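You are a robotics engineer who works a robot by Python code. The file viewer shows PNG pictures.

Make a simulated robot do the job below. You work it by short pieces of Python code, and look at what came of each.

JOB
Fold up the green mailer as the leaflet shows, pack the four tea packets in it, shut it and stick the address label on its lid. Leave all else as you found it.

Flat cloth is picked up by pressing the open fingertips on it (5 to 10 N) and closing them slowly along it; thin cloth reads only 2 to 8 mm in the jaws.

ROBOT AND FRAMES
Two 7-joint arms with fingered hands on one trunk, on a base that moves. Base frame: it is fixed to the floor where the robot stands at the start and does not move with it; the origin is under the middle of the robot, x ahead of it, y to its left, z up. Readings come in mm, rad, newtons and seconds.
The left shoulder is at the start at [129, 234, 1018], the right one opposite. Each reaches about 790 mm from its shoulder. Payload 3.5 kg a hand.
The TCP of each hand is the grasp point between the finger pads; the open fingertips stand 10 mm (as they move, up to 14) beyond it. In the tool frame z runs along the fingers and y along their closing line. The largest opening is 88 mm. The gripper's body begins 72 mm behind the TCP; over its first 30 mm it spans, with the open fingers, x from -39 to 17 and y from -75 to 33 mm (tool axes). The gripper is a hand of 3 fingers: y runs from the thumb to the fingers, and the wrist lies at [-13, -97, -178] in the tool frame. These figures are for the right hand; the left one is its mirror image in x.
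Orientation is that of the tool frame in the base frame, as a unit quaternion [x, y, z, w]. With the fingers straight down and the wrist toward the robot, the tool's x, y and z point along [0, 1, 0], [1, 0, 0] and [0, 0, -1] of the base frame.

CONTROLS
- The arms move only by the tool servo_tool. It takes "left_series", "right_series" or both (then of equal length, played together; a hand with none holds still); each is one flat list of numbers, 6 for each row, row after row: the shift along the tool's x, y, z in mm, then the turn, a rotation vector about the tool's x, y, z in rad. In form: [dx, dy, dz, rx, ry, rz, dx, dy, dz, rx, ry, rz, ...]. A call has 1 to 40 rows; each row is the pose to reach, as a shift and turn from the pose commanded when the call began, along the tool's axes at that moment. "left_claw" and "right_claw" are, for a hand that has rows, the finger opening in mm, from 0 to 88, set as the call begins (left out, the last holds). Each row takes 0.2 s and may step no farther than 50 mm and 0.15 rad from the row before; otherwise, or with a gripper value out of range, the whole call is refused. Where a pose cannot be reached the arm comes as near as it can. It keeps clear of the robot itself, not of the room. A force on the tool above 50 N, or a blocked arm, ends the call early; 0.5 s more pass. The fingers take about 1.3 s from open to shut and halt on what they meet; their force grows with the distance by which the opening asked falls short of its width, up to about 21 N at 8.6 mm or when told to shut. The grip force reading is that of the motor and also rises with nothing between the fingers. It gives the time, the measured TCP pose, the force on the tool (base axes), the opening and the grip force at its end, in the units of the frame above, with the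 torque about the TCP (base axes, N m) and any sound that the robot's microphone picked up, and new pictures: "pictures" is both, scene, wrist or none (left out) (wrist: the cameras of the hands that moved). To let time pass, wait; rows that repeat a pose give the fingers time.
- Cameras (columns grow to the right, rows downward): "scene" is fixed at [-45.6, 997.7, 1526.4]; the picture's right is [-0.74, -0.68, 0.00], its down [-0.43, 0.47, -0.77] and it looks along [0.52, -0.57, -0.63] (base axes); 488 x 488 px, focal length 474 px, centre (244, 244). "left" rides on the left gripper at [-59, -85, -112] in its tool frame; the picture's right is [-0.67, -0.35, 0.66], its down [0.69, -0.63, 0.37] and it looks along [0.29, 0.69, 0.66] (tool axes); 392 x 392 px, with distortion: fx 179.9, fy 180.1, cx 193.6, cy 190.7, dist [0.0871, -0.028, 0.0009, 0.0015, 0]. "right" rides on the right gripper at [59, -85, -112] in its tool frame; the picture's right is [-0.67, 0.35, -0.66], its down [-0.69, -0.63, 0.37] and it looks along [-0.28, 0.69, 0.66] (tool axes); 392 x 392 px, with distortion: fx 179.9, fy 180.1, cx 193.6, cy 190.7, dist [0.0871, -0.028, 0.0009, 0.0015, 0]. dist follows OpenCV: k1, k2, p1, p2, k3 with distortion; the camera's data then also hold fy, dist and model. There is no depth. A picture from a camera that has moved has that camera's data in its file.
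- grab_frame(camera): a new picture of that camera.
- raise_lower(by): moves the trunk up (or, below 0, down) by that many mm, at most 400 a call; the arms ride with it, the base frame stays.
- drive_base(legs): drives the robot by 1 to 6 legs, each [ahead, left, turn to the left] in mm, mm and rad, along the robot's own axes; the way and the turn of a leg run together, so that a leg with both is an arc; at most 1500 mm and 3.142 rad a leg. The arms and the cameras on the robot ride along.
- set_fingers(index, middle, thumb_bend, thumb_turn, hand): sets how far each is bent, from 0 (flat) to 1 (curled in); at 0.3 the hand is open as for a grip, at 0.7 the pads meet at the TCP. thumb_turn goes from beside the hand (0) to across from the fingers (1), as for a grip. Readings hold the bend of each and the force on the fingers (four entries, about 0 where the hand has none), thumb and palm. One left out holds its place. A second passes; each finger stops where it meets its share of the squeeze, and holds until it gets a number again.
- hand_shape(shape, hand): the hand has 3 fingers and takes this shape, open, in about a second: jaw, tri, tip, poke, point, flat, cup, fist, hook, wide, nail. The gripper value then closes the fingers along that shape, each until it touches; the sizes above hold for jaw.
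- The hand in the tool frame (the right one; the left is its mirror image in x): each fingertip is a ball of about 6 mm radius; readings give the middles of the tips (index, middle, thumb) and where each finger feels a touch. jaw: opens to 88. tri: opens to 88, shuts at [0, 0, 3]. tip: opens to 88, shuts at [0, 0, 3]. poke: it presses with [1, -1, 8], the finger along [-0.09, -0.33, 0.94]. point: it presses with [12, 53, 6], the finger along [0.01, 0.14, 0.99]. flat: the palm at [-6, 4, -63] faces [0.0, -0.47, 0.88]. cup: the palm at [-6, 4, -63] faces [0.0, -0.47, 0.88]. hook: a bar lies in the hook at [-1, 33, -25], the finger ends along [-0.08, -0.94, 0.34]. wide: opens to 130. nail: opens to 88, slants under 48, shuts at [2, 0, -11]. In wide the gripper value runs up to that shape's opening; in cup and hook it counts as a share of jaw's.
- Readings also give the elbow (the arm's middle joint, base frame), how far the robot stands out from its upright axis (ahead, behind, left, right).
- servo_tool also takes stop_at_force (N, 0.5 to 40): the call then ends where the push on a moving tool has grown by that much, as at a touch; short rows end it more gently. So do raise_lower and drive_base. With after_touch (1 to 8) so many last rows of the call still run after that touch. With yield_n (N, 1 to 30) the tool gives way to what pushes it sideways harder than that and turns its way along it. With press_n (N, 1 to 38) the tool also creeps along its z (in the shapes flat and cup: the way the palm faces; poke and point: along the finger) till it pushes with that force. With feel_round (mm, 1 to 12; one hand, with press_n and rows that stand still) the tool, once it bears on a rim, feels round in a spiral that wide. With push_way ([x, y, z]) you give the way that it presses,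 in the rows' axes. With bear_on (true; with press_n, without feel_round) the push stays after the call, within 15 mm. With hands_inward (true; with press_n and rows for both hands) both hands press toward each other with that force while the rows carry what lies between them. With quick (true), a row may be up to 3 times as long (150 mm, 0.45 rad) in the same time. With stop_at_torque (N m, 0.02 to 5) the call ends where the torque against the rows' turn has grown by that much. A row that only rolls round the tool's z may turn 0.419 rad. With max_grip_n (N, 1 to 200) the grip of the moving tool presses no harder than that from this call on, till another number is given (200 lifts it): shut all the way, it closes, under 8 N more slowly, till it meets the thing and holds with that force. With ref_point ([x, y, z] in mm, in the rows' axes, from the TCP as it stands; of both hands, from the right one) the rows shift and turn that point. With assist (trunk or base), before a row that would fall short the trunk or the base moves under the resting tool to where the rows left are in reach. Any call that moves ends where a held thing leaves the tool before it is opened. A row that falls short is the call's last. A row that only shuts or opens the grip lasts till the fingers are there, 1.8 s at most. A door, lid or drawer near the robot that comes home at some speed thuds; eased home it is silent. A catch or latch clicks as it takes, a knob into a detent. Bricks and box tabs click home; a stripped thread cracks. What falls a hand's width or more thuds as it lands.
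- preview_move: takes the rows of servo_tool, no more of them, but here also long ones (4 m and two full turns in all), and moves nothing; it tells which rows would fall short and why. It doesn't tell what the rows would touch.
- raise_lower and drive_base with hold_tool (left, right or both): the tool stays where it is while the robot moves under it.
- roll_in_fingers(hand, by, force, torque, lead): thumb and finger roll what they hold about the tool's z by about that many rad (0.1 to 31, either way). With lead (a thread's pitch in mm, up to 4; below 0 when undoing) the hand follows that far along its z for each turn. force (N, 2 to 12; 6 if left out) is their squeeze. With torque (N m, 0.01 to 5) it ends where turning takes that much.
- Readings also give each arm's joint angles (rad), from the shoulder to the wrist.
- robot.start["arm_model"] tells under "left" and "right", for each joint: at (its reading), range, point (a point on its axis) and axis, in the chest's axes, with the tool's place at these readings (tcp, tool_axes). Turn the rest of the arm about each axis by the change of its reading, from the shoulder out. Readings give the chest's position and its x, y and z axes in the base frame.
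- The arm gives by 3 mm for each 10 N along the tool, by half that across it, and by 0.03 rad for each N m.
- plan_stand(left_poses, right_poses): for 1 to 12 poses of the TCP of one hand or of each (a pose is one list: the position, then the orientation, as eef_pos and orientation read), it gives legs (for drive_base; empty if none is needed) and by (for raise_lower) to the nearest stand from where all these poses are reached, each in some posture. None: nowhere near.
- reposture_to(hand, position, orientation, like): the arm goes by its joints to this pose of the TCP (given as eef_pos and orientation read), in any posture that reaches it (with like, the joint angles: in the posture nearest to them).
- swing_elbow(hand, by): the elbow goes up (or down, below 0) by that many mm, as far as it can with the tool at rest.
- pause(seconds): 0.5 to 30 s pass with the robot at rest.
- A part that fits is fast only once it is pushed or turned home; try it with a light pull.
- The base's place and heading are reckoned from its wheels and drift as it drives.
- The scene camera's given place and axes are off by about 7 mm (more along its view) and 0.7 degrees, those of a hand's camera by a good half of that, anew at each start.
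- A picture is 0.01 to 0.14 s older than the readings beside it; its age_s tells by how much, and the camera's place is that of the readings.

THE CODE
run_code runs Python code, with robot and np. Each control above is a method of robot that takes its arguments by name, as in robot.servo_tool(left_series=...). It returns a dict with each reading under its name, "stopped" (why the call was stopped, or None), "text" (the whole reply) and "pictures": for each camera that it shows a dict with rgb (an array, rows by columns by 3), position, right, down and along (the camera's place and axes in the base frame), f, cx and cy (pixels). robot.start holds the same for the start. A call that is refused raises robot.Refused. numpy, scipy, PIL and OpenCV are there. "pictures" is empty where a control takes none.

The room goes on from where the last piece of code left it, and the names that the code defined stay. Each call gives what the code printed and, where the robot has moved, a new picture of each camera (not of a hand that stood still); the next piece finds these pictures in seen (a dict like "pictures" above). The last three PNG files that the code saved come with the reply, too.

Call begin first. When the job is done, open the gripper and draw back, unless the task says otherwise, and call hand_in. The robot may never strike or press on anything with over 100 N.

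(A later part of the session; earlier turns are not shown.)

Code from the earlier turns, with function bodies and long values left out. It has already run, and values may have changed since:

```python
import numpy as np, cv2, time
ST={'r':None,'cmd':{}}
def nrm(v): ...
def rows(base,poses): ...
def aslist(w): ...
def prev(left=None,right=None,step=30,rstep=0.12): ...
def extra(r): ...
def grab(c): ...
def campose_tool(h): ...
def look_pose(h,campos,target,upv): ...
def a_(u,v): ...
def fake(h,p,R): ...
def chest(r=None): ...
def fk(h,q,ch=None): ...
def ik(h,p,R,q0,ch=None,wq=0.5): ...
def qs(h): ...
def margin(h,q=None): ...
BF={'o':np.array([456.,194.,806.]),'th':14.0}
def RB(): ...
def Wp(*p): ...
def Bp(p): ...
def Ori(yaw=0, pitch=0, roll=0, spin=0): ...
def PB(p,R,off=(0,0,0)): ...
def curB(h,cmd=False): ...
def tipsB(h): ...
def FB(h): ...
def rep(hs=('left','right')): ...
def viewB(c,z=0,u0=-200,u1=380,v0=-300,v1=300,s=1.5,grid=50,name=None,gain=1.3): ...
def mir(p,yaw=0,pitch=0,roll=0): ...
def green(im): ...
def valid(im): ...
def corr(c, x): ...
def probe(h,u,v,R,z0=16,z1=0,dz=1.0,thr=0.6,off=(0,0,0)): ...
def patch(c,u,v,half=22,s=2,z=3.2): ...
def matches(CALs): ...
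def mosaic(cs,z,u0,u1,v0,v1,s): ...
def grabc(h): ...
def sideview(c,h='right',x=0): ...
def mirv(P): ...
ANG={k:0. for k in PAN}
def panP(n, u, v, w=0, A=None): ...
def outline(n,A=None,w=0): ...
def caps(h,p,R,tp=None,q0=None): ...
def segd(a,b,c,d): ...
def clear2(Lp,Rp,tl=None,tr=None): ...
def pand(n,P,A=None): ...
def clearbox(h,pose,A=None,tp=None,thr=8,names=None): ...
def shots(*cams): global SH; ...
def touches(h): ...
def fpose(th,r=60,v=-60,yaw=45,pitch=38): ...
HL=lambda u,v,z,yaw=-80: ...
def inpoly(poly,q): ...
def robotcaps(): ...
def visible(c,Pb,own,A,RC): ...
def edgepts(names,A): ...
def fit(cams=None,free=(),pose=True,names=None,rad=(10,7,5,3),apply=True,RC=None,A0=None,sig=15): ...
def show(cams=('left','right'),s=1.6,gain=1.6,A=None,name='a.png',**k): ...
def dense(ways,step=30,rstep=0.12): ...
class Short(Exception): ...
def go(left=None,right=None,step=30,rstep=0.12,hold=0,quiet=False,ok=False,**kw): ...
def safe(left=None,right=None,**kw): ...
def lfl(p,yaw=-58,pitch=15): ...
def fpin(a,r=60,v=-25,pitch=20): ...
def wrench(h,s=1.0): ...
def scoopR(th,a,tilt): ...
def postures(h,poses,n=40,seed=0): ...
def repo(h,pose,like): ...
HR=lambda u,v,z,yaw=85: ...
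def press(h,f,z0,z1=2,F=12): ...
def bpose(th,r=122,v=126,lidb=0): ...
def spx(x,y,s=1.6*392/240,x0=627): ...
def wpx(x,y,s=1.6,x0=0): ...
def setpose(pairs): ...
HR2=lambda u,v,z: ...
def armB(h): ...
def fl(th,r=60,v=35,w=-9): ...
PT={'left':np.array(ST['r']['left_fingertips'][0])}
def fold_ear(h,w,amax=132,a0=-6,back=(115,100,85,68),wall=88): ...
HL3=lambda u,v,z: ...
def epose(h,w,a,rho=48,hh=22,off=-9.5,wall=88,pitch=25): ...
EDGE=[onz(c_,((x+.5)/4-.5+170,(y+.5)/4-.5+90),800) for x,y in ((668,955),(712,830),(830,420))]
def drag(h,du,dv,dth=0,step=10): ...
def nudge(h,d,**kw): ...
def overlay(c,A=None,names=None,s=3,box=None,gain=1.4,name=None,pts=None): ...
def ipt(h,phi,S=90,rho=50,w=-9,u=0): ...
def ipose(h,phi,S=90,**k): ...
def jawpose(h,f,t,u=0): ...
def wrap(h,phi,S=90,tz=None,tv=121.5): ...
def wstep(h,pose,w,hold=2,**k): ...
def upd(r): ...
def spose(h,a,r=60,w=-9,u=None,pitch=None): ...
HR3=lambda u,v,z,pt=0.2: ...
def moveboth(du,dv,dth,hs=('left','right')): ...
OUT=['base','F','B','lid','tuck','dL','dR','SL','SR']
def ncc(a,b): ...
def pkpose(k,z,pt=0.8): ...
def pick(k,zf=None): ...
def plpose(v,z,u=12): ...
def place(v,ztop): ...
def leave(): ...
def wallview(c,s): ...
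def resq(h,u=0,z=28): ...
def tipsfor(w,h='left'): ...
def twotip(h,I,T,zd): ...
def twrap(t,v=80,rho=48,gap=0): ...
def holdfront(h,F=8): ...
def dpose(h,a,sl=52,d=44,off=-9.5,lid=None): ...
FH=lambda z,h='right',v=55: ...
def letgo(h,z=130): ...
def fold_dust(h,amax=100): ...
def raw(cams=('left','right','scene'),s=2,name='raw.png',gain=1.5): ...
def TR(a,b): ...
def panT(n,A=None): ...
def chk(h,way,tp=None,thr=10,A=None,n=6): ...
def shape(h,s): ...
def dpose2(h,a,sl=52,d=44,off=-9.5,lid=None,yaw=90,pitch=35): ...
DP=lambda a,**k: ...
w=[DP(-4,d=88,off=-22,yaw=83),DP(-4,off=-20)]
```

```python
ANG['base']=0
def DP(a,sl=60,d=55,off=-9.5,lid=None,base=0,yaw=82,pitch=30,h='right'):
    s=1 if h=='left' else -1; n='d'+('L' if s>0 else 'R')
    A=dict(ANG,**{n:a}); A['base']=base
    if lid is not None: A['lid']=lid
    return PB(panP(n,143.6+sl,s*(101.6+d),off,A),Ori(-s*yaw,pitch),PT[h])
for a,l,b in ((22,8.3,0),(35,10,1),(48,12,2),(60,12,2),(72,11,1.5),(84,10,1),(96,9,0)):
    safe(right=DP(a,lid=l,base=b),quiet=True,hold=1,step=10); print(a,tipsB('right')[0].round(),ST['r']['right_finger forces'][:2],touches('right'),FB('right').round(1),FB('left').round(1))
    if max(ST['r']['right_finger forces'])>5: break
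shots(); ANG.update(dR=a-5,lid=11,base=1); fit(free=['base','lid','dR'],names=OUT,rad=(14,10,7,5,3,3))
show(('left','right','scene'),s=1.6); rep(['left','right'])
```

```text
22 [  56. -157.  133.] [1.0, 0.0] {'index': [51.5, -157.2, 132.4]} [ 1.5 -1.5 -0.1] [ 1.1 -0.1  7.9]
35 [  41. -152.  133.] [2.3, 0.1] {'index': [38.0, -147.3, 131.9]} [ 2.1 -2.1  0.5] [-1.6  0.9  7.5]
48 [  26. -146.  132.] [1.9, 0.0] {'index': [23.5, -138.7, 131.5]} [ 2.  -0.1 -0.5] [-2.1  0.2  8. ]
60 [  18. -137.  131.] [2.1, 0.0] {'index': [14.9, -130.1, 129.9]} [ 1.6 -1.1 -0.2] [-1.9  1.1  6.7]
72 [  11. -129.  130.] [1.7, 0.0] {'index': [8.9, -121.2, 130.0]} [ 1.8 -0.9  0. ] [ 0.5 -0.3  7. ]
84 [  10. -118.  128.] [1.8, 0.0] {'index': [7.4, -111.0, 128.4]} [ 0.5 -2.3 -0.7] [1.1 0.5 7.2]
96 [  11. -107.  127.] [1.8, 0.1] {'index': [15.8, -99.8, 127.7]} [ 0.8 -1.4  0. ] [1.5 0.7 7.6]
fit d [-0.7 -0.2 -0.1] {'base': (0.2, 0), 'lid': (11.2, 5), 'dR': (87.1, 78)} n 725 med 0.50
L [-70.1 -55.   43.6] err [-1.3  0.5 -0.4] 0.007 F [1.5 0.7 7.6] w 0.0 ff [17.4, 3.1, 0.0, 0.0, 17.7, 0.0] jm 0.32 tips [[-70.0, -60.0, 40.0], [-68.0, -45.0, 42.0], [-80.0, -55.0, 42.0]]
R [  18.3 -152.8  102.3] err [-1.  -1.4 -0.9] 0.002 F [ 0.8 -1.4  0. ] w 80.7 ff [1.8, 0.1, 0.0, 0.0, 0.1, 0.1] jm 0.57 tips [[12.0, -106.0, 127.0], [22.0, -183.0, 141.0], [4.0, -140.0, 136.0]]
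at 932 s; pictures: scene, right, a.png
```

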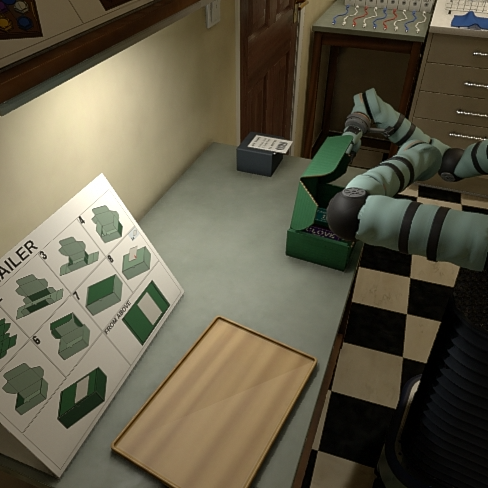

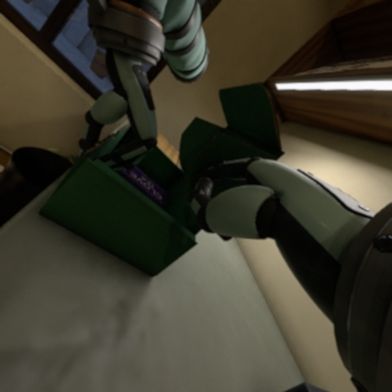

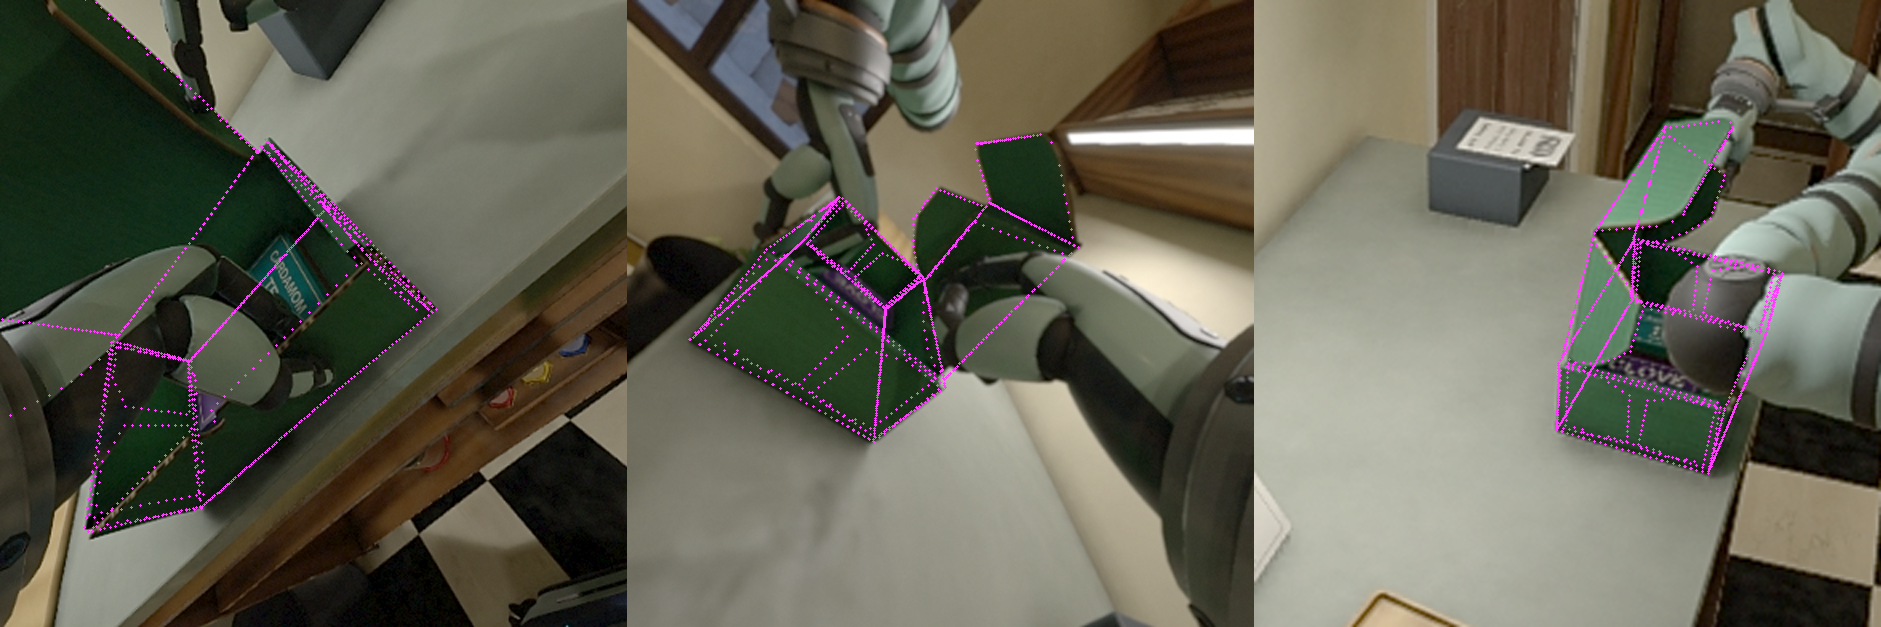

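```python
ANG['base']=0
for a,l,y in ((105,9,78),(115,8,72),(125,7,66),(135,6,62)):
    ps=DP(a,lid=l,yaw=y,d=52,sl=64); A=dict(ANG,dR=a-3,lid=l)
    print(a,Bp(ps[0]).round(),clear2(ST['cmd']['left'],ps),clearbox('right',ps,A,thr=10))
```

```text
105 [  18. -144.  107.] ([(50, 'palm', 'index'), (53, 'index', 'index')], 'low', [(79, 'thenar'), (27, 'fore')], 'ik', np.float64(0.0), np.float64(0.0), 'jm', 0.34, 0.67) [('index', 'dR', -4)]
115 [  15. -135.  109.] ([(48, 'palm', 'index'), (52, 'index', 'index')], 'low', [(79, 'thenar'), (14, 'fore')], 'ik', np.float64(0.0), np.float64(0.0), 'jm', 0.34, 0.78) [('index', 'dR', -4)]
125 [  14. -126.  110.] ([(48, 'palm', 'index'), (54, 'index', 'index')], 'low', [(79, 'thenar'), (2, 'fore')], 'ik', np.float64(0.0), np.float64(0.0), 'jm', 0.34, 0.68) [('index', 'dR', -4)]
135 [  17. -117.  111.] ([(51, 'palm', 'index'), (52, 'palm', 'thumb')], 'low', [(79, 'thenar'), (-5, 'fore')], 'ik', np.float64(0.0), np.float64(0.0), 'jm', 0.34, 0.63) [('index', 'dR', -4)]
at 932 s; pictures: none, as the robot has not moved
```

```python
print(armB('right'))
for a,l,y in ((106,10,79),(116,9,75),(126,8,71),(134,7,68)):
    safe(right=DP(a,lid=l,yaw=y,d=52,sl=62),quiet=True,hold=1,step=10); print(a,tipsB('right')[0].round(),ST['r']['right_finger forces'][:2],touches('right'),FB('right').round(1),FB('left').round(1),armB('right'))
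    if max(ST['r']['right_finger forces'])>5: break
shots(); ANG.update(dR=a-5,lid=7,base=0); fit(free=['lid','dR'],names=OUT,rad=(14,10,7,5,3,3))
show(('left','right','scene'),s=1.6); rep(['left','right'])
```

```text
(array([-250., -348.,   75.]), array([   3., -326.,  210.]))
106 [ 13. -97. 129.] [1.6, 0.1] {'index': [18.0, -90.5, 128.9]} [ 0.9 -1.7 -0.2] [1.1 0.8 7.2] (array([-255., -345.,   68.]), array([  -8., -317.,  211.]))
116 [ 16. -88. 133.] [1.9, 0.1] {'index': [21.1, -81.9, 132.5]} [-0.6 -2.   0.8] [2.8 0.3 7.2] (array([-261., -336.,   58.]), array([ -20., -306.,  212.]))
126 [ 22. -79. 133.] [1.7, 0.0] {'index': [27.4, -73.4, 132.1]} [-0.7 -2.3 -0.1] [2.4 1.5 6.7] (array([-265., -331.,   51.]), array([ -31., -294.,  213.]))
134 [ 24. -74. 132.] [1.8, 0.0] {'index': [28.4, -69.6, 131.2]} [-0.8 -1.2  2. ] [3.3 0.6 8. ] (array([-268., -326.,   47.]), array([ -37., -285.,  214.]))
fit d [ 0.2 -0.5  0. ] {'lid': (3.4, 5), 'dR': (132.2, 92)} n 733 med 0.50
L [-70.4 -54.3  43.6] err [-1.4  0.7 -0.4] 0.009 F [3.3 0.6 8. ] w 0.0 ff [18.6, 2.6, 0.0, 0.0, 18.2, 0.1] jm 0.32 tips [[-70.0, -59.0, 40.0], [-68.0, -45.0, 42.0], [-79.0, -54.0, 42.0]]
R [  17.7 -119.2  106.6] err [-2.4 -0.9 -1.5] 0.008 F [-0.8 -1.2  2. ] w 80.5 ff [1.8, 0.0, 0.0, 0.0, 0.1, 0.1] jm 0.71 tips [[24.0, -74.0, 132.0], [14.0, -150.0, 145.0], [7.0, -104.0, 140.0]]
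at 935 s; pictures: scene, right, a.png
```

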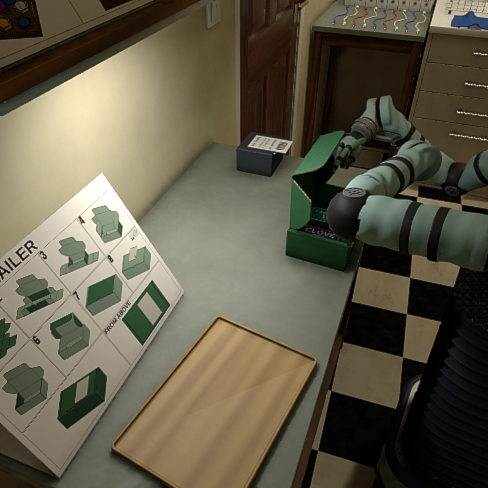

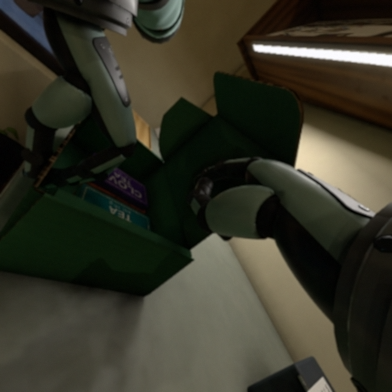

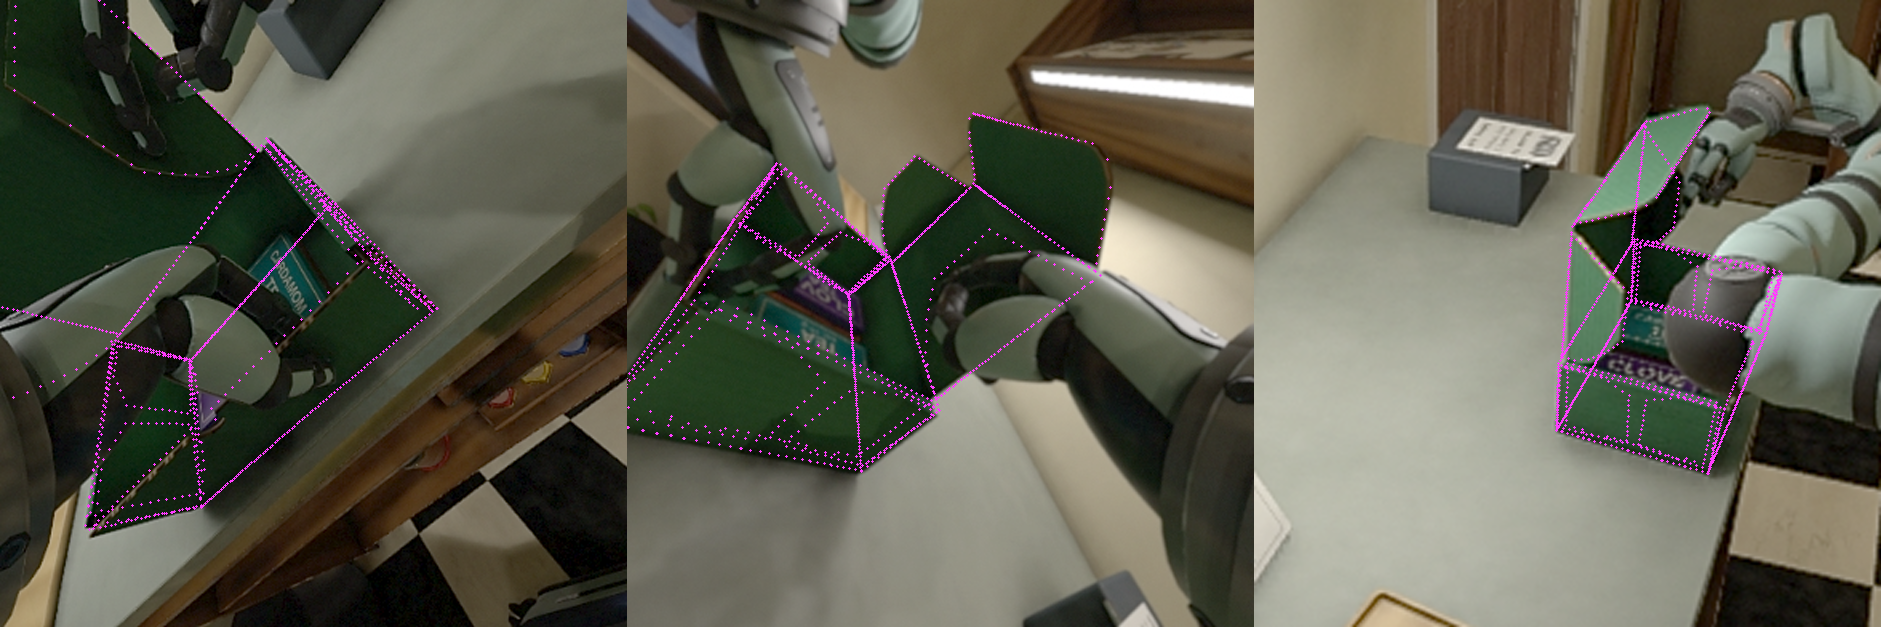

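```python
safe(right=[DP(a,lid=l,yaw=y,d=52,sl=62) for a,l,y in ((120,7,72),(100,8,78),(80,8,82),(62,8,82))]+[DP(55,lid=8,off=-30)],quiet=True,hold=2,step=10)
shots(); ANG.update(dR=88,lid=6,base=0); fit(free=['lid','dR','dL','tuck'],names=OUT,rad=(14,10,7,5,3,3))
show(('left','right','scene'),s=1.6); rep(['left','right'])
```

```text
fit d [-0.   1.   0.2] {'lid': (4.4, 3), 'dR': (86.8, 73), 'dL': (66.7, 60), 'tuck': (62.1, 95)} n 460 med 0.36
L [-70.6 -54.9  43.5] err [-1.4  0.7 -0.5] 0.009 F [1.6 1.8 6.7] w 0.0 ff [18.7, 2.6, 0.1, 0.0, 19.1, 0.0] jm 0.32 tips [[-70.0, -60.0, 40.0], [-68.0, -46.0, 42.0], [-79.0, -55.0, 41.0]]
R [  44.2 -207.1  105.6] err [-1.9 -1.9 -1.1] 0.004 F [-0.1 -0.4 -0.9] w 80.5 ff [0.1, 0.1, 0.0, 0.0, 0.0, 0.0] jm 0.45 tips [[40.0, -160.0, 132.0], [47.0, -238.0, 144.0], [30.0, -194.0, 139.0]]
at 937 s; pictures: scene, right, a.png
```

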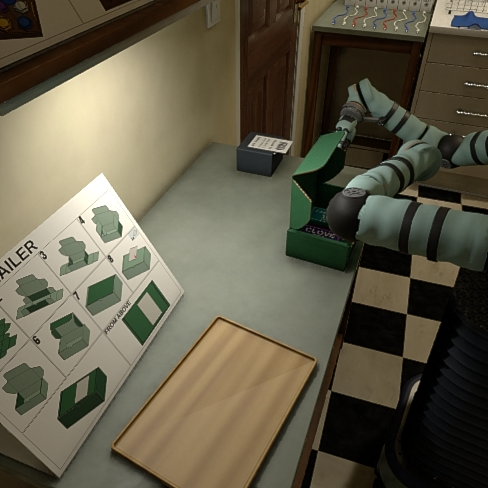

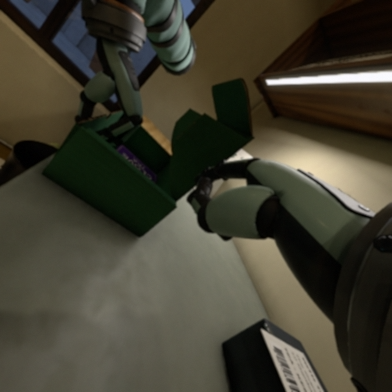

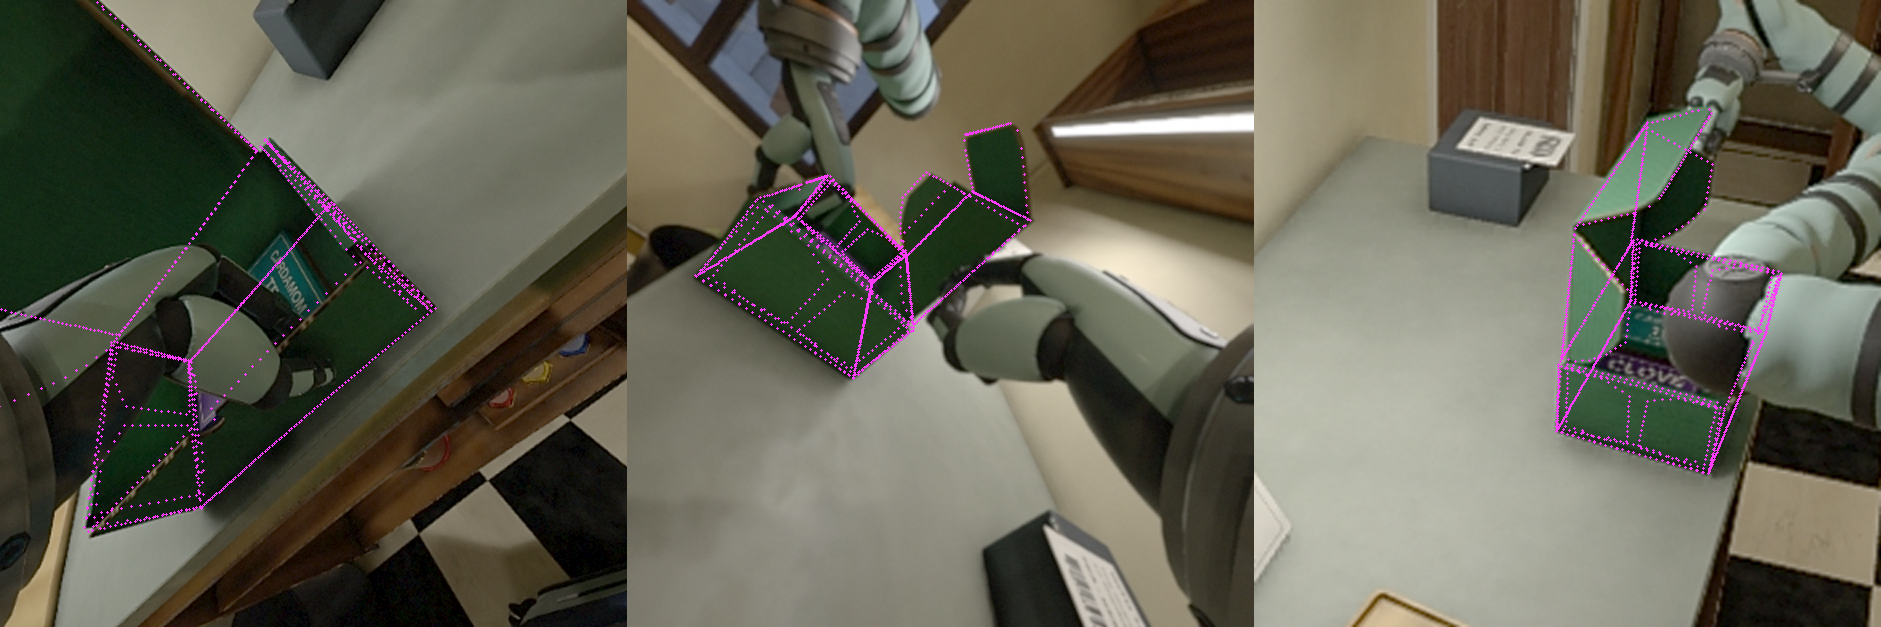

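```python
letgo('left',135)
wL2=[PB((-75,-50,138),Ori(-8,-2)),PB((-80,10,145),Ori(-30,0)),PB((-80,120,150),Ori(-60,10)),PB((-20,220,150),Ori(-75,22)),PB((30,225,120),Ori(-82,30))]
chk('left',wL2); safe(left=wL2,step=25); shape('left','point')
wR2=[PB((0,-230,150),Ori(75,25))]; safe(right=wR2,step=25,quiet=True)
shape('right','jaw'); go(right=ST['cmd']['right'],right_claw=30,hold=4,quiet=True)
wR3=[PB((-80,-130,155),Ori(50,10)),PB((-82,-20,148),Ori(20,0)),FH(132,'right')]
chk('right',wR3); print(prev(right=wR3+[FH(48,'right')]))
```

```text
left box {} jm 0.10 ik 0.0 n 21
L [ 29.7 226.3 119.2] err [-0.3  1.3 -0.8] 0.006 F [-0.8  0.5 -0.6] w 31.3 ff [0.1, 0.1, 0.0, 0.0, 0.1, 0.1] jm 0.51 tips [[27.0, 206.0, 128.0], [41.0, 208.0, 127.0], [27.0, 244.0, 106.0]]
right box {} jm 0.14 ik 0.0 n 17
every row is in reach
right fingertips at the last pose, as now bent (base frame): [[357.0, 224.0, 844.0], [361.0, 211.0, 844.0], [319.0, 206.0, 846.0]]
at 952 s; pictures: scene, right, left
```

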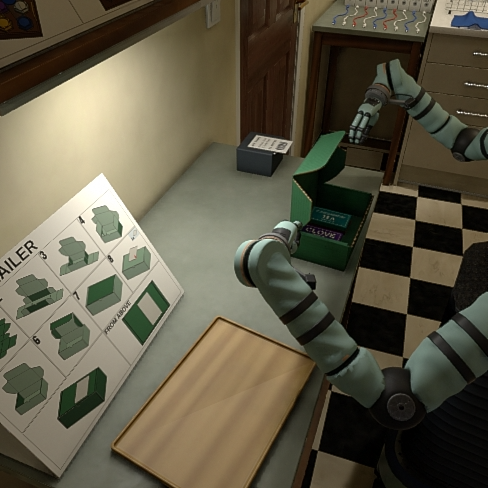

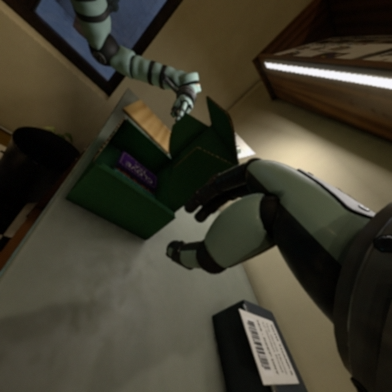

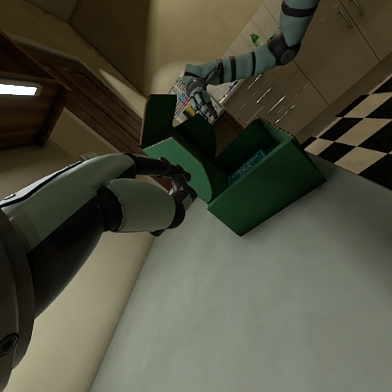

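```python
safe(right=wR3,step=25,hold=1,quiet=True)
shots(); fit(free=['lid','dR','dL','tuck'],names=OUT,rad=(10,7,5,3,3))
holdfront('right')
DL=lambda a,**k: DP(a,h='left',**k)
safe(left=DL(58,off=-25,d=54,sl=62),quiet=True,step=15)
for a,l,y in ((65,5,82),(80,6,82),(94,6,82),(106,5,79),(116,4,75),(126,3,71),(133,3,68)):
    safe(left=DL(a,lid=l,yaw=y,d=54,sl=62),quiet=True,hold=1,step=10); print(a,tipsB('left')[0].round(),ST['r']['left_finger forces'][:2],touches('left'),FB('left').round(1),FB('right').round(1),armB('left')[0])
    if max(ST['r']['left_finger forces'])>5: break
shots(); ANG.update(dL=a-3,lid=2,base=0); fit(free=['lid','dL'],names=OUT,rad=(14,10,7,5,3,3))
show(('left','right','scene'),s=1.6); rep(['left','right'])
```

```text
fit d [-0.8 -0.5 -0.3] {'lid': (4.4, 7), 'dR': (86.7, 91), 'dL': (60.0, 143), 'tuck': (65.7, 242)} n 904 med 0.42
{'index': [-76.3, 59.8, 44.5], 'middle': [-76.7, 42.1, 43.8], 'thumb': [-78.3, 53.0, 46.5]}
R [-75.5  55.4  45.9] err [-2.   0.4  2.9] 0.002 F [1.7 1.1 8.1] w 0.0 ff [15.7, 8.3, 0.0, 0.0, 21.6, 0.0] jm 0.46 tips [[-74.0, 60.0, 43.0], [-74.0, 45.0, 44.0], [-83.0, 55.0, 43.0]]
65 [ 26. 134. 135.] [0.5, 0.1] {'index': [22.6, 126.5, 132.7]} [-0.1  0.3 -0.2] [0.4 2.6 8.2] [-222.  433.   80.]
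80 [ 20. 121. 135.] [1.0, 0.0] {'index': [16.0, 113.7, 133.1]} [ 0.7  1.4 -0.4] [0.8 2.  9. ] [-224.  430.   75.]
94 [ 16. 109. 133.] [1.4, 0.1] {'index': [13.8, 102.6, 130.4]} [ 0.8  1.  -1.2] [0.8 2.4 8.2] [-221.  422.   71.]
106 [ 15.  98. 134.] [1.6, 0.0] {'index': [19.5, 90.8, 133.0]} [ 0.6  1.8 -0.1] [0.8 1.3 8.2] [-224.  418.   65.]
116 [ 19.  84. 136.] [1.7, 0.0] {'index': [23.7, 80.1, 134.6]} [-0.4  1.9  0.6] [0.3 1.6 8.4] [-228.  415.   60.]
126 [ 25.  78. 136.] [2.1, 0.1] {'index': [28.4, 72.5, 136.3]} [-1.3  1.7  0.2] [-0.6  1.7  8.3] [-230.  410.   56.]
133 [ 29.  72. 137.] [2.2, 0.0] {'index': [34.0, 66.9, 137.1]} [-0.9  1.3  0.5] [-0.1  2.   9. ] [-233.  407.   52.]
fit d [-2.9 -0.8  0.4] {'lid': (2.5, 5), 'dL': (132.3, 106)} n 659 med 0.48
L [ 24.8 119.1 111.4] err [-0.7 -0.1 -0.6] 0.004 F [-0.9  1.3  0.5] w 80.6 ff [2.2, 0.0, 0.1, 0.1, 0.0, 0.1] jm 0.51 tips [[32.0, 72.0, 137.0], [22.0, 149.0, 150.0], [15.0, 103.0, 145.0]]
R [-72.4  56.7  45.7] err [-2.2  0.4  2.7] 0.004 F [-0.  2.  9.] w 0.0 ff [16.7, 4.5, 0.0, 0.0, 20.5, 0.1] jm 0.46 tips [[-71.0, 61.0, 42.0], [-70.0, 48.0, 42.0], [-81.0, 56.0, 44.0]]
at 971 s; pictures: scene, right, left, a.png
```

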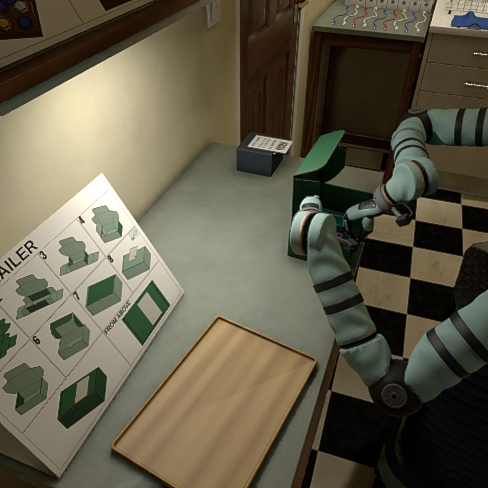

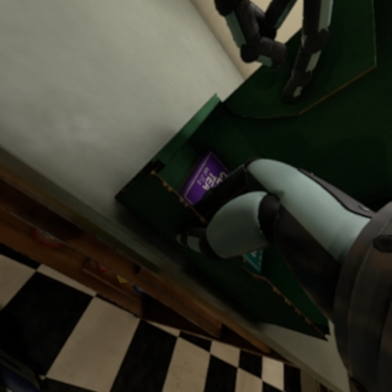

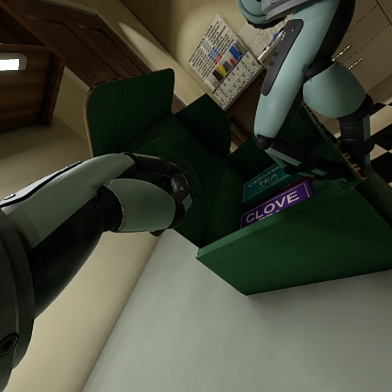

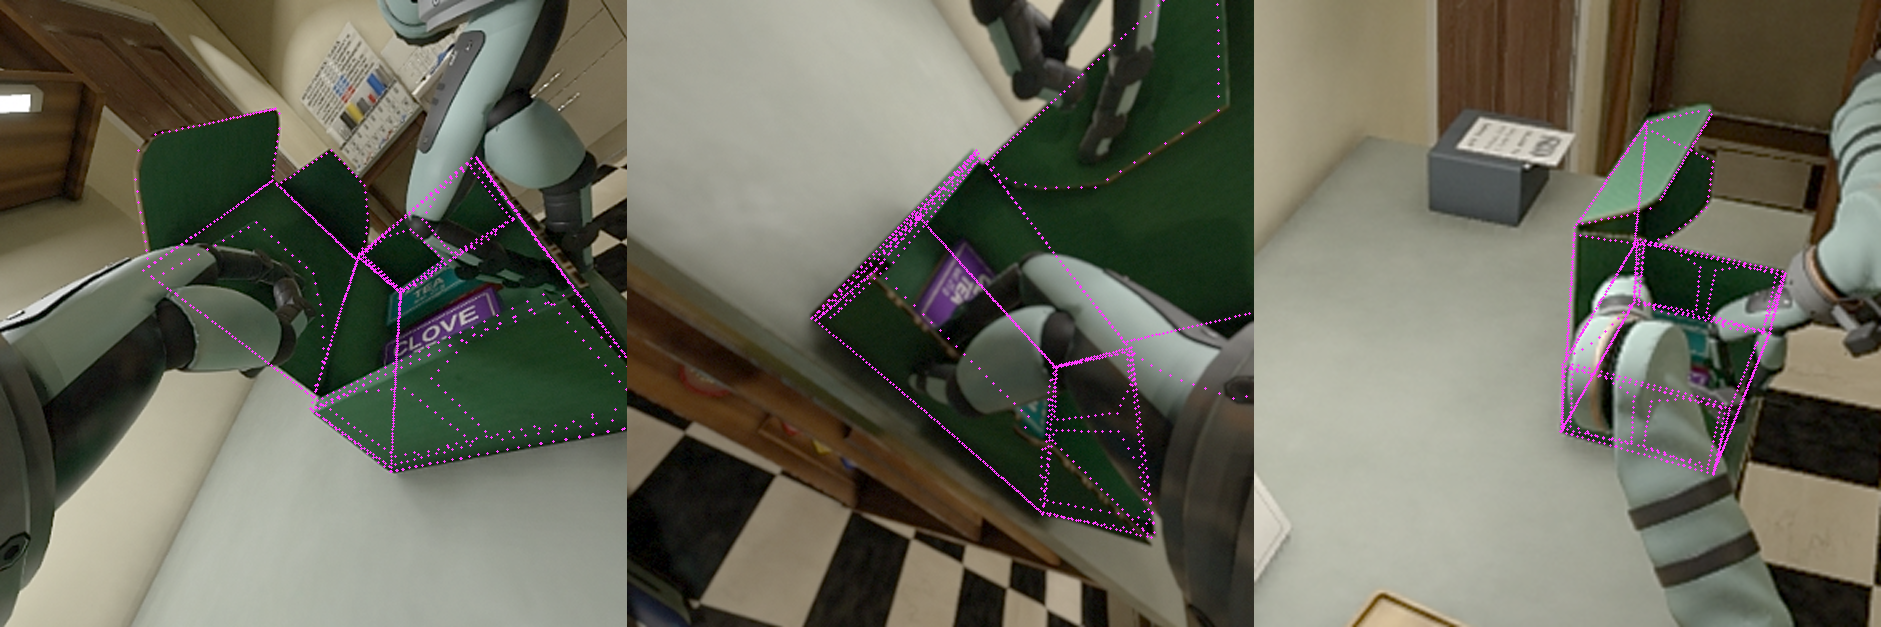

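```python
safe(left=[DL(a,lid=l,yaw=y,d=54,sl=62) for a,l,y in ((120,4,72),(100,4,78),(80,4,82),(62,4,82))]+[DL(50,lid=4,off=-45)],quiet=True,hold=2,step=10)
shots(); ANG.update(dL=87,lid=4,base=0); fit(free=['lid','dR','dL','tuck'],names=OUT,rad=(14,10,7,5,3,3))
show(('left','right','scene'),s=1.6); rep(['left','right']); print(BF,Bp(np.array(EDGE)).round())
```

```text
fit d [-0.8  0.   0.6] {'lid': (3.5, 5), 'dR': (85.6, 53), 'dL': (86.2, 154), 'tuck': (63.0, 188)} n 705 med 0.46
L [ 67. 217. 108.] err [-1.  -0.7 -1.7] 0.009 F [-0.5 -0.4 -0.5] w 80.6 ff [0.0, 0.0, 0.1, 0.0, 0.0, 0.0] jm 0.54 tips [[62.0, 170.0, 134.0], [72.0, 247.0, 147.0], [53.0, 204.0, 142.0]]
R [-70.9  57.1  45.6] err [-2.1  0.1  2.6] 0.004 F [-0.6  1.1  8.5] w 0.0 ff [17.2, 4.7, 0.1, 0.1, 21.4, 0.1] jm 0.46 tips [[-70.0, 61.0, 42.0], [-68.0, 48.0, 41.0], [-78.0, 57.0, 44.0]]
{'o': array([423.108, 183.758, 800.   ]), 'th': np.float64(19.71881817033257)} [[ -93.  284.    0.]
 [ -92.  190.    0.]
 [ -75. -233.    0.]]
at 975 s; pictures: scene, left, a.png
```

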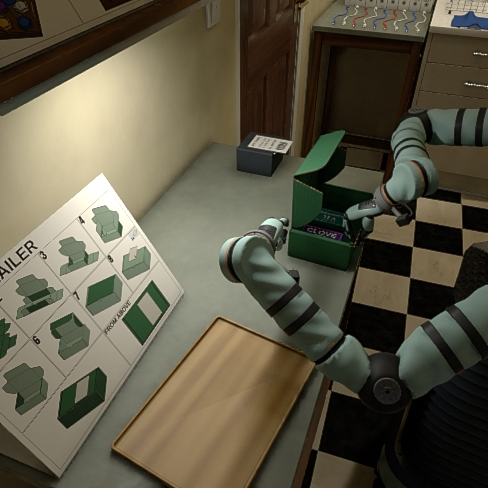

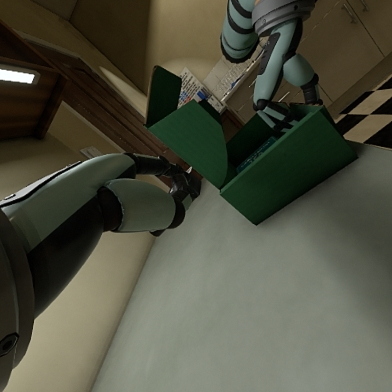

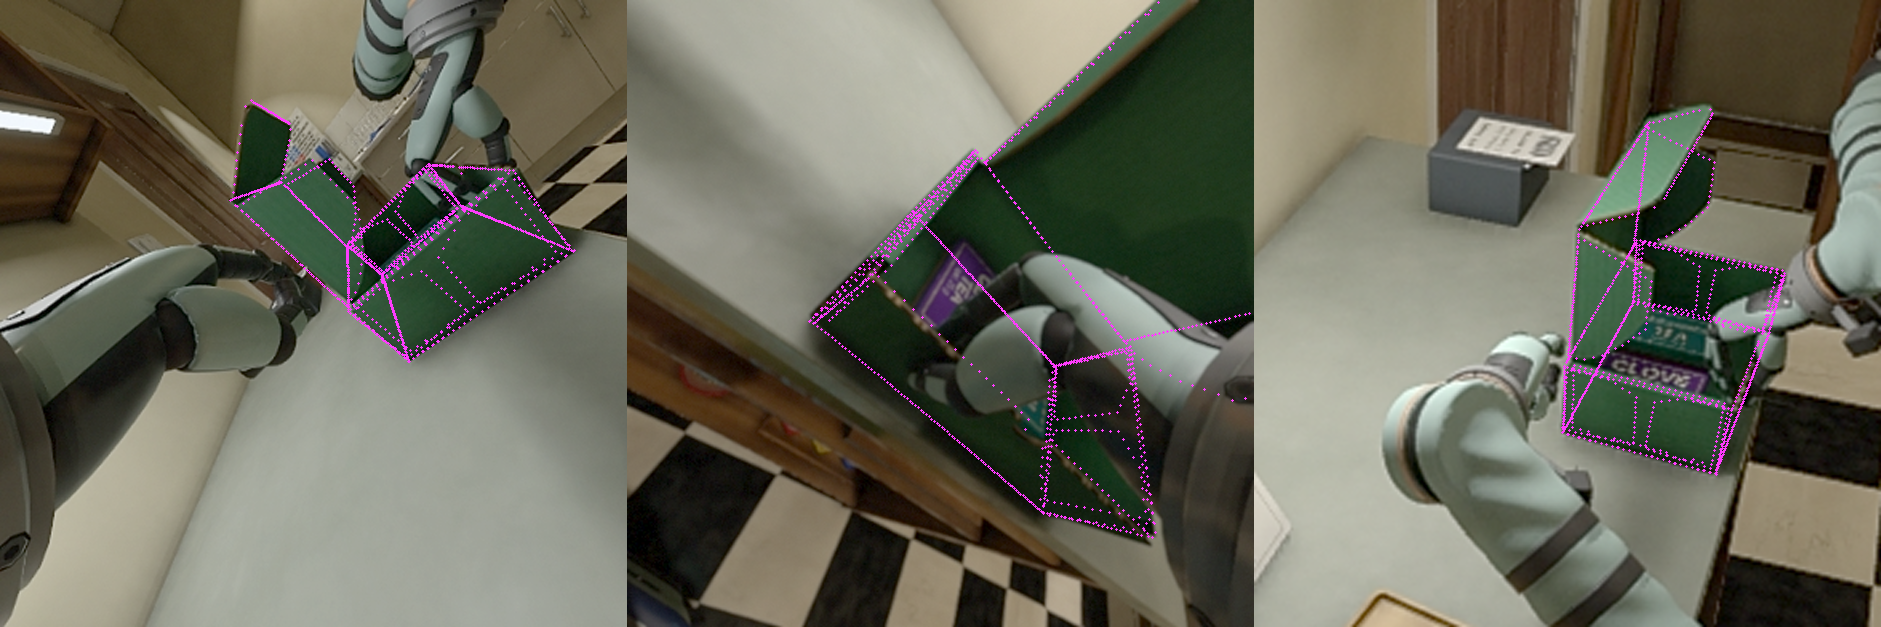

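```python
def Aof(psi,tau): return dict(ANG,lid=psi+90-ANG['B'],tuck=tau,base=0)
def wrap2(psi,tau,sl=25,dt=42,v=35,oi=-9.5,ot=-9.5):
    A=Aof(psi,tau); I=panP('lid',277-sl,v,oi,A); T=panP('tuck',277+dt,v,ot,A)
    y=nrm(I-T); D=np.linalg.norm(I-T); x=np.array([0,1.,0]); z=np.cross(x,y)
    Rb=np.c_[x,y,z]; p=(I+T)/2-z*2.5
    return PB(p,Rb),D-12,np.degrees(np.arctan2(y[2],y[0]))
print(np.round(Ori(0,0),2)); print(tipsfor(50,'right'), ST['r']['right_fingertips'])
q=qs('right')
for psi,tau in ((5,80),(8,88),(20,90),(35,90),(45,95),(52,104),(61,104),(68,104)):
    ps,w,pit=wrap2(psi,tau); q,e1,e2=ik('right',*ps,q); A=Aof(psi,tau)
    pts=Bp(np.array(fk('right',q)[2]))
    print(psi,tau,Bp(ps[0]).round(),'w %.0f pitch %.0f'%(w,pit),'ik %.1f jm %.2f'%(e1,margin('right',q).min()),'el',pts[3].round(),'wr',pts[5].round(),clearbox('right',ps,A,tipsfor(w,'right'),thr=6),'tip',panP('tuck',345,0,-3,A).round())
```

```text
[[ 0.  1.  0.]
 [ 1.  0.  0.]
 [ 0.  0. -1.]]
[[5, 31.0, 2.5], [-9, 31.0, 3], [0, -31.0, 1.5]] [[4.2, 1.3, 3.3], [-8.7, 3.0, 4.0], [-0.3, -7.2, 2.1]]
5 80 [ 49.  35. 206.] w 52 pitch -35 ik 0.0 jm 0.39 el [-124. -164.  312.] wr [ 73.  22. 407.] [('thumb', 'tuck', 0), ('index', 'lid', -1), ('middle', 'lid', -2)] tip [ -5.   0. 218.]
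8 88 [ 41.  35. 202.] w 51 pitch -27 ik 0.0 jm 0.46 el [-123. -192.  297.] wr [ 36.  22. 404.] [('thumb', 'tuck', 0), ('index', 'lid', -2), ('middle', 'lid', -2)] tip [-13.   0. 204.]
20 90 [ 16.  35. 191.] w 50 pitch -14 ik 0.0 jm 0.50 el [-125. -227.  275.] wr [-35.  22. 387.] [('thumb', 'tuck', 0), ('index', 'lid', -1), ('middle', 'lid', -2)] tip [-37.   0. 181.]
35 90 [-12.  35. 173.] w 50 pitch 1 ik 0.0 jm 0.49 el [-130. -248.  253.] wr [-112.   22.  348.] [('thumb', 'tuck', 0), ('index', 'lid', -1), ('middle', 'lid', -2)] tip [-60.   0. 149.]
45 95 [-26.  35. 155.] w 49 pitch 14 ik 0.0 jm 0.39 el [-134. -254.  231.] wr [-164.   22.  303.] [('thumb', 'tuck', 0), ('index', 'lid', -2), ('middle', 'lid', -2)] tip [-66.   0. 121.]
52 104 [-33.  35. 140.] w 46 pitch 27 ik 0.0 jm 0.29 el [-139. -255.  210.] wr [-200.   22.  253.] [('thumb', 'tuck', 0), ('index', 'lid', -2), ('middle', 'lid', -2)] tip [-62.   0.  98.]
61 104 [-41.  35. 122.] w 46 pitch 36 ik 0.0 jm 0.25 el [-144. -253.  190.] wr [-225.   22.  208.] [('thumb', 'tuck', 0), ('index', 'lid', -1), ('middle', 'lid', -2)] tip [-63.   0.  76.]
68 104 [-46.  35. 108.] w 46 pitch 43 ik 0.0 jm 0.24 el [-147. -250.  178.] wr [-238.   22.  171.] [('thumb', 'tuck', 0), ('index', 'lid', -2), ('middle', 'lid', -2)] tip [-62.   0.  60.]
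at 975 s; pictures: none, as the robot has not moved
```

```python
letgo('right',135)
shots(); fit(free=['lid','dR','dL','tuck'],names=OUT,rad=(10,7,5,3,3))
go(right=ST['cmd']['right'],right_claw=64,hold=3,quiet=True)
w=[PB((-80,50,200),Ori(0,-6)),PB((-65,40,282),Ori(0,-12)),PB((25,35,282),Ori(0,-16)),PB((52,35,250),Ori(0,-24))]
chk('right',w,thr=15); print(prev(right=w))
```

```text
fit d [-0.1  1.5  0. ] {'lid': (3.6, 7), 'dR': (87.5, 48), 'dL': (86.4, 177), 'tuck': (64.9, 235)} n 876 med 0.47
right box {('index', 'tuck'): 14, ('middle', 'tuck'): 15} jm 0.47 ik 0.0 n 17
every row is in reach
right fingertips at the last pose, as now bent (base frame): [[488.0, 250.0, 1032.0], [492.0, 237.0, 1032.0], [424.0, 222.0, 1062.0]]
at 980 s; pictures: scene, right
```

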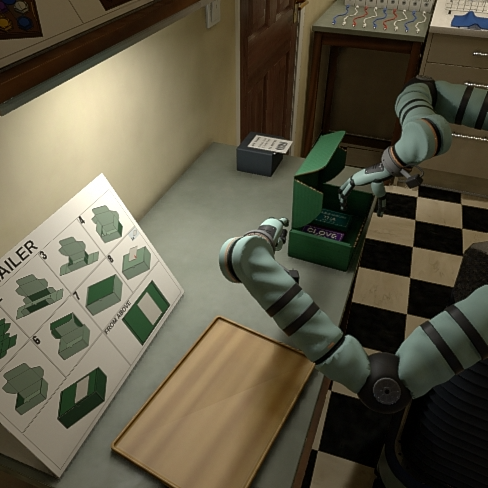

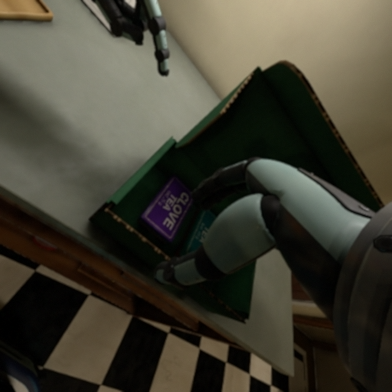

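```python
safe(right=w,step=20,hold=1)
def st(h='right'): print(' ',tipsB(h).round().tolist(),np.round(ST['r'][h+'_finger forces'],1),FB(h).round(1),{k:np.round(v).tolist() for k,v in touches(h).items()})
for z,u in ((232,56),(220,56),(210,55)):
    safe(right=PB((u,35,z),Ori(0,-27)),step=10,hold=1,quiet=True); st()
shots(); ANG.update(lid=7,tuck=80); fit(free=['base','lid','tuck'],names=OUT,rad=(14,10,7,5,3,3))
show(('left','right','scene'),s=1.6)
```

```text
R [ 50.7  35.  248.9] err [-1.3  0.  -1.1] 0.005 F [ 0.1 -0.4 -0.7] w 63.5 ff [0.0, 0.1, 0.0, 0.0, 0.1, 0.1] jm 0.48 tips [[83.0, 40.0, 231.0], [84.0, 26.0, 231.0], [14.0, 35.0, 262.0]]
  [[86.0, 40.0, 211.0], [87.0, 26.0, 211.0], [18.0, 35.0, 246.0]] [0.  0.  0.  0.1 0.1 0. ] [ 0.3  0.4 -0.3] {}
  [[87.0, 40.0, 199.0], [87.0, 26.0, 199.0], [19.0, 35.0, 236.0]] [0.1 0.  0.  0.  0.8 0. ] [0.1 0.6 0.6] {'thumb': [15.0, 36.0, 229.0]}
  [[85.0, 40.0, 191.0], [86.0, 26.0, 190.0], [18.0, 35.0, 227.0]] [0.  0.  0.  0.  1.6 0. ] [-0.4 -0.2  1.8] {'thumb': [16.0, 35.0, 222.0]}
fit d [-0.  -2.2  0.3] {'base': (-0.1, 0), 'lid': (5.5, 7), 'tuck': (77.3, 249)} n 862 med 0.44
at 987 s; pictures: scene, right, a.png
```

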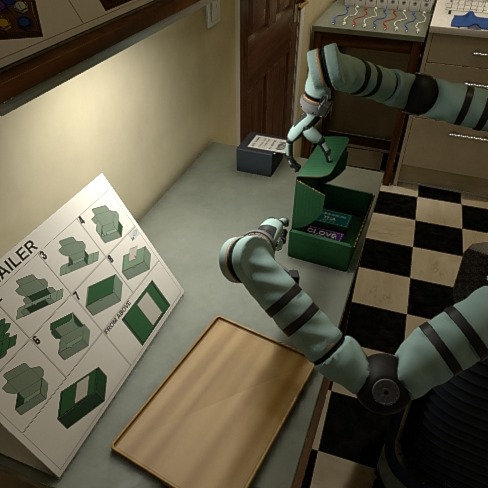

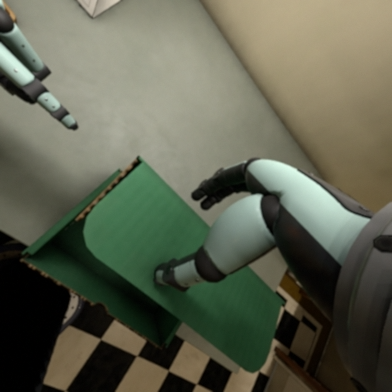

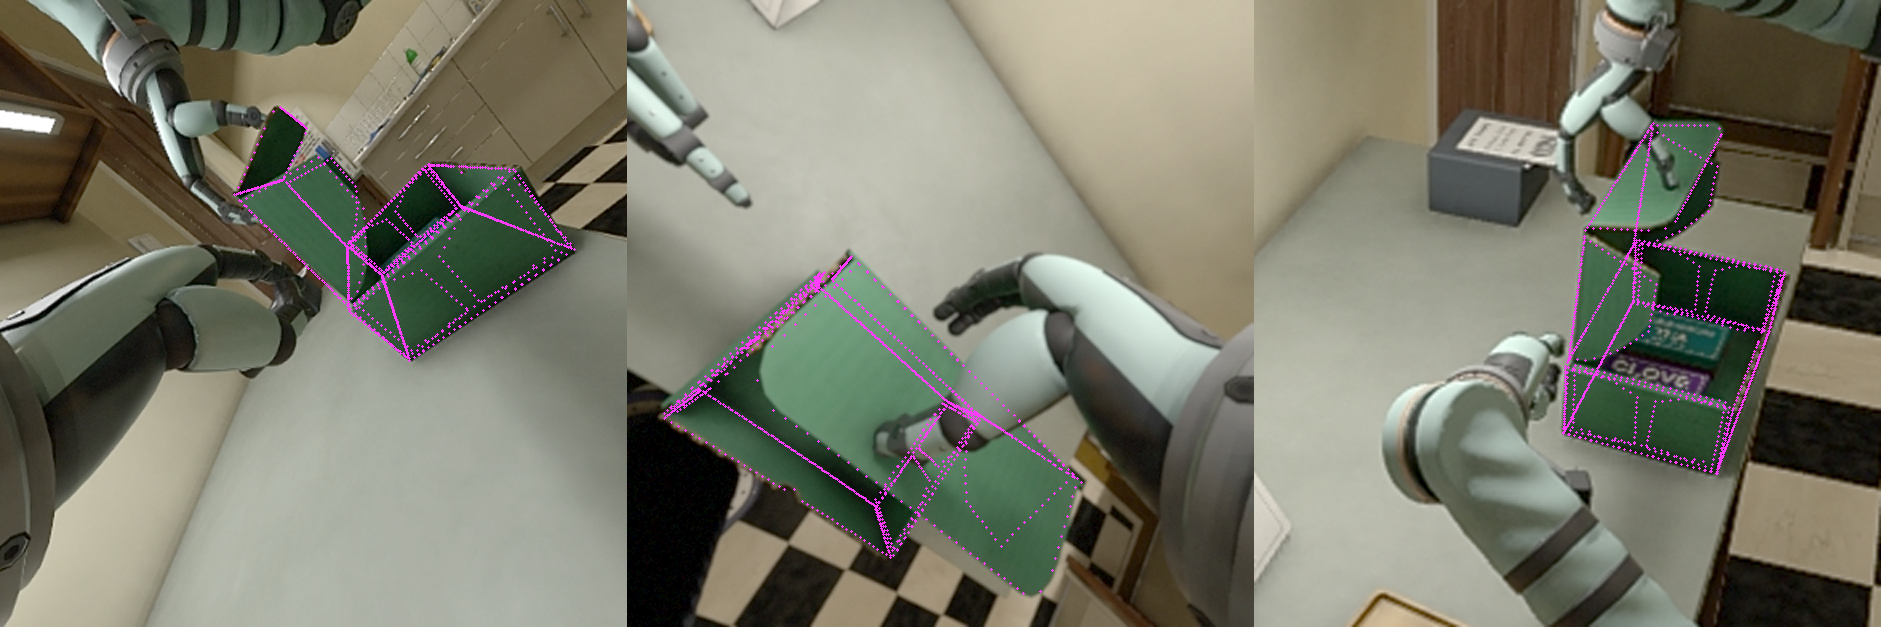

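```python
WK=dict(sl=22,dt=47,v=35)
def wgo(psi,tau,**k):
    ps,w,pit=wrap2(psi,tau,**dict(WK,**k))
    kw={} if abs(w-ST.get('wc',0))<2.0 else {'right_claw':float(w)}
    if kw: ST['wc']=w
    safe(right=ps,step=8,rstep=0.06,hold=1,quiet=True,ok=True,**kw); print(psi,tau,'w %.0f'%ST['wc'],end=''); st()
ST['wc']=64
print([round(wrap2(p,t,**WK)[1],1) for p,t in ((6,84),(10,88),(30,90),(52,104))])
for psi,tau in ((6,85),(12,88),(18,88),(24,88)): wgo(psi,tau)
shots(); ANG.update(Aof(psi,tau)); fit(free=['base','lid','tuck','dL','dR'],names=OUT,rad=(14,10,7,5,3,3))
show(('left','right','scene'),s=1.6)
```

```text
[np.float64(54.1), np.float64(53.2), np.float64(52.7), np.float64(48.7)]
6 85 w 54  [[68.0, 38.0, 187.0], [69.0, 24.0, 187.0], [7.0, 34.0, 219.0]] [0.  0.1 0.  0.  0.7 0.1] [0.2 0.  0.6] {'thumb': [6.0, 34.0, 214.0]}
12 88 w 54  [[58.0, 40.0, 187.0], [59.0, 25.0, 187.0], [-3.0, 35.0, 209.0]] [0.  0.1 0.  0.  2.2 0. ] [ 1.3 -0.5  2.1] {'thumb': [-2.0, 35.0, 204.0]}
18 88 w 54  [[47.0, 40.0, 184.0], [48.0, 26.0, 183.0], [-17.0, 35.0, 199.0]] [0.1 0.  0.1 0.  2.2 0. ] [1.1 0.7 2.2] {'thumb': [-17.0, 35.0, 193.0]}
24 88 w 54  [[35.0, 40.0, 182.0], [36.0, 26.0, 182.0], [-30.0, 36.0, 191.0]] [0.1 0.  0.1 0.  1.9 0.1] [-0.2  0.5  2.6] {'thumb': [-28.0, 36.0, 186.0]}
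fit d [-2.9  2.  -0.6] {'base': (-0.2, 0), 'lid': (29.4, 9), 'tuck': (80.2, 254), 'dL': (90.3, 176), 'dR': (87.5, 0)} n 809 med 0.48
at 991 s; pictures: scene, right, a.png
```

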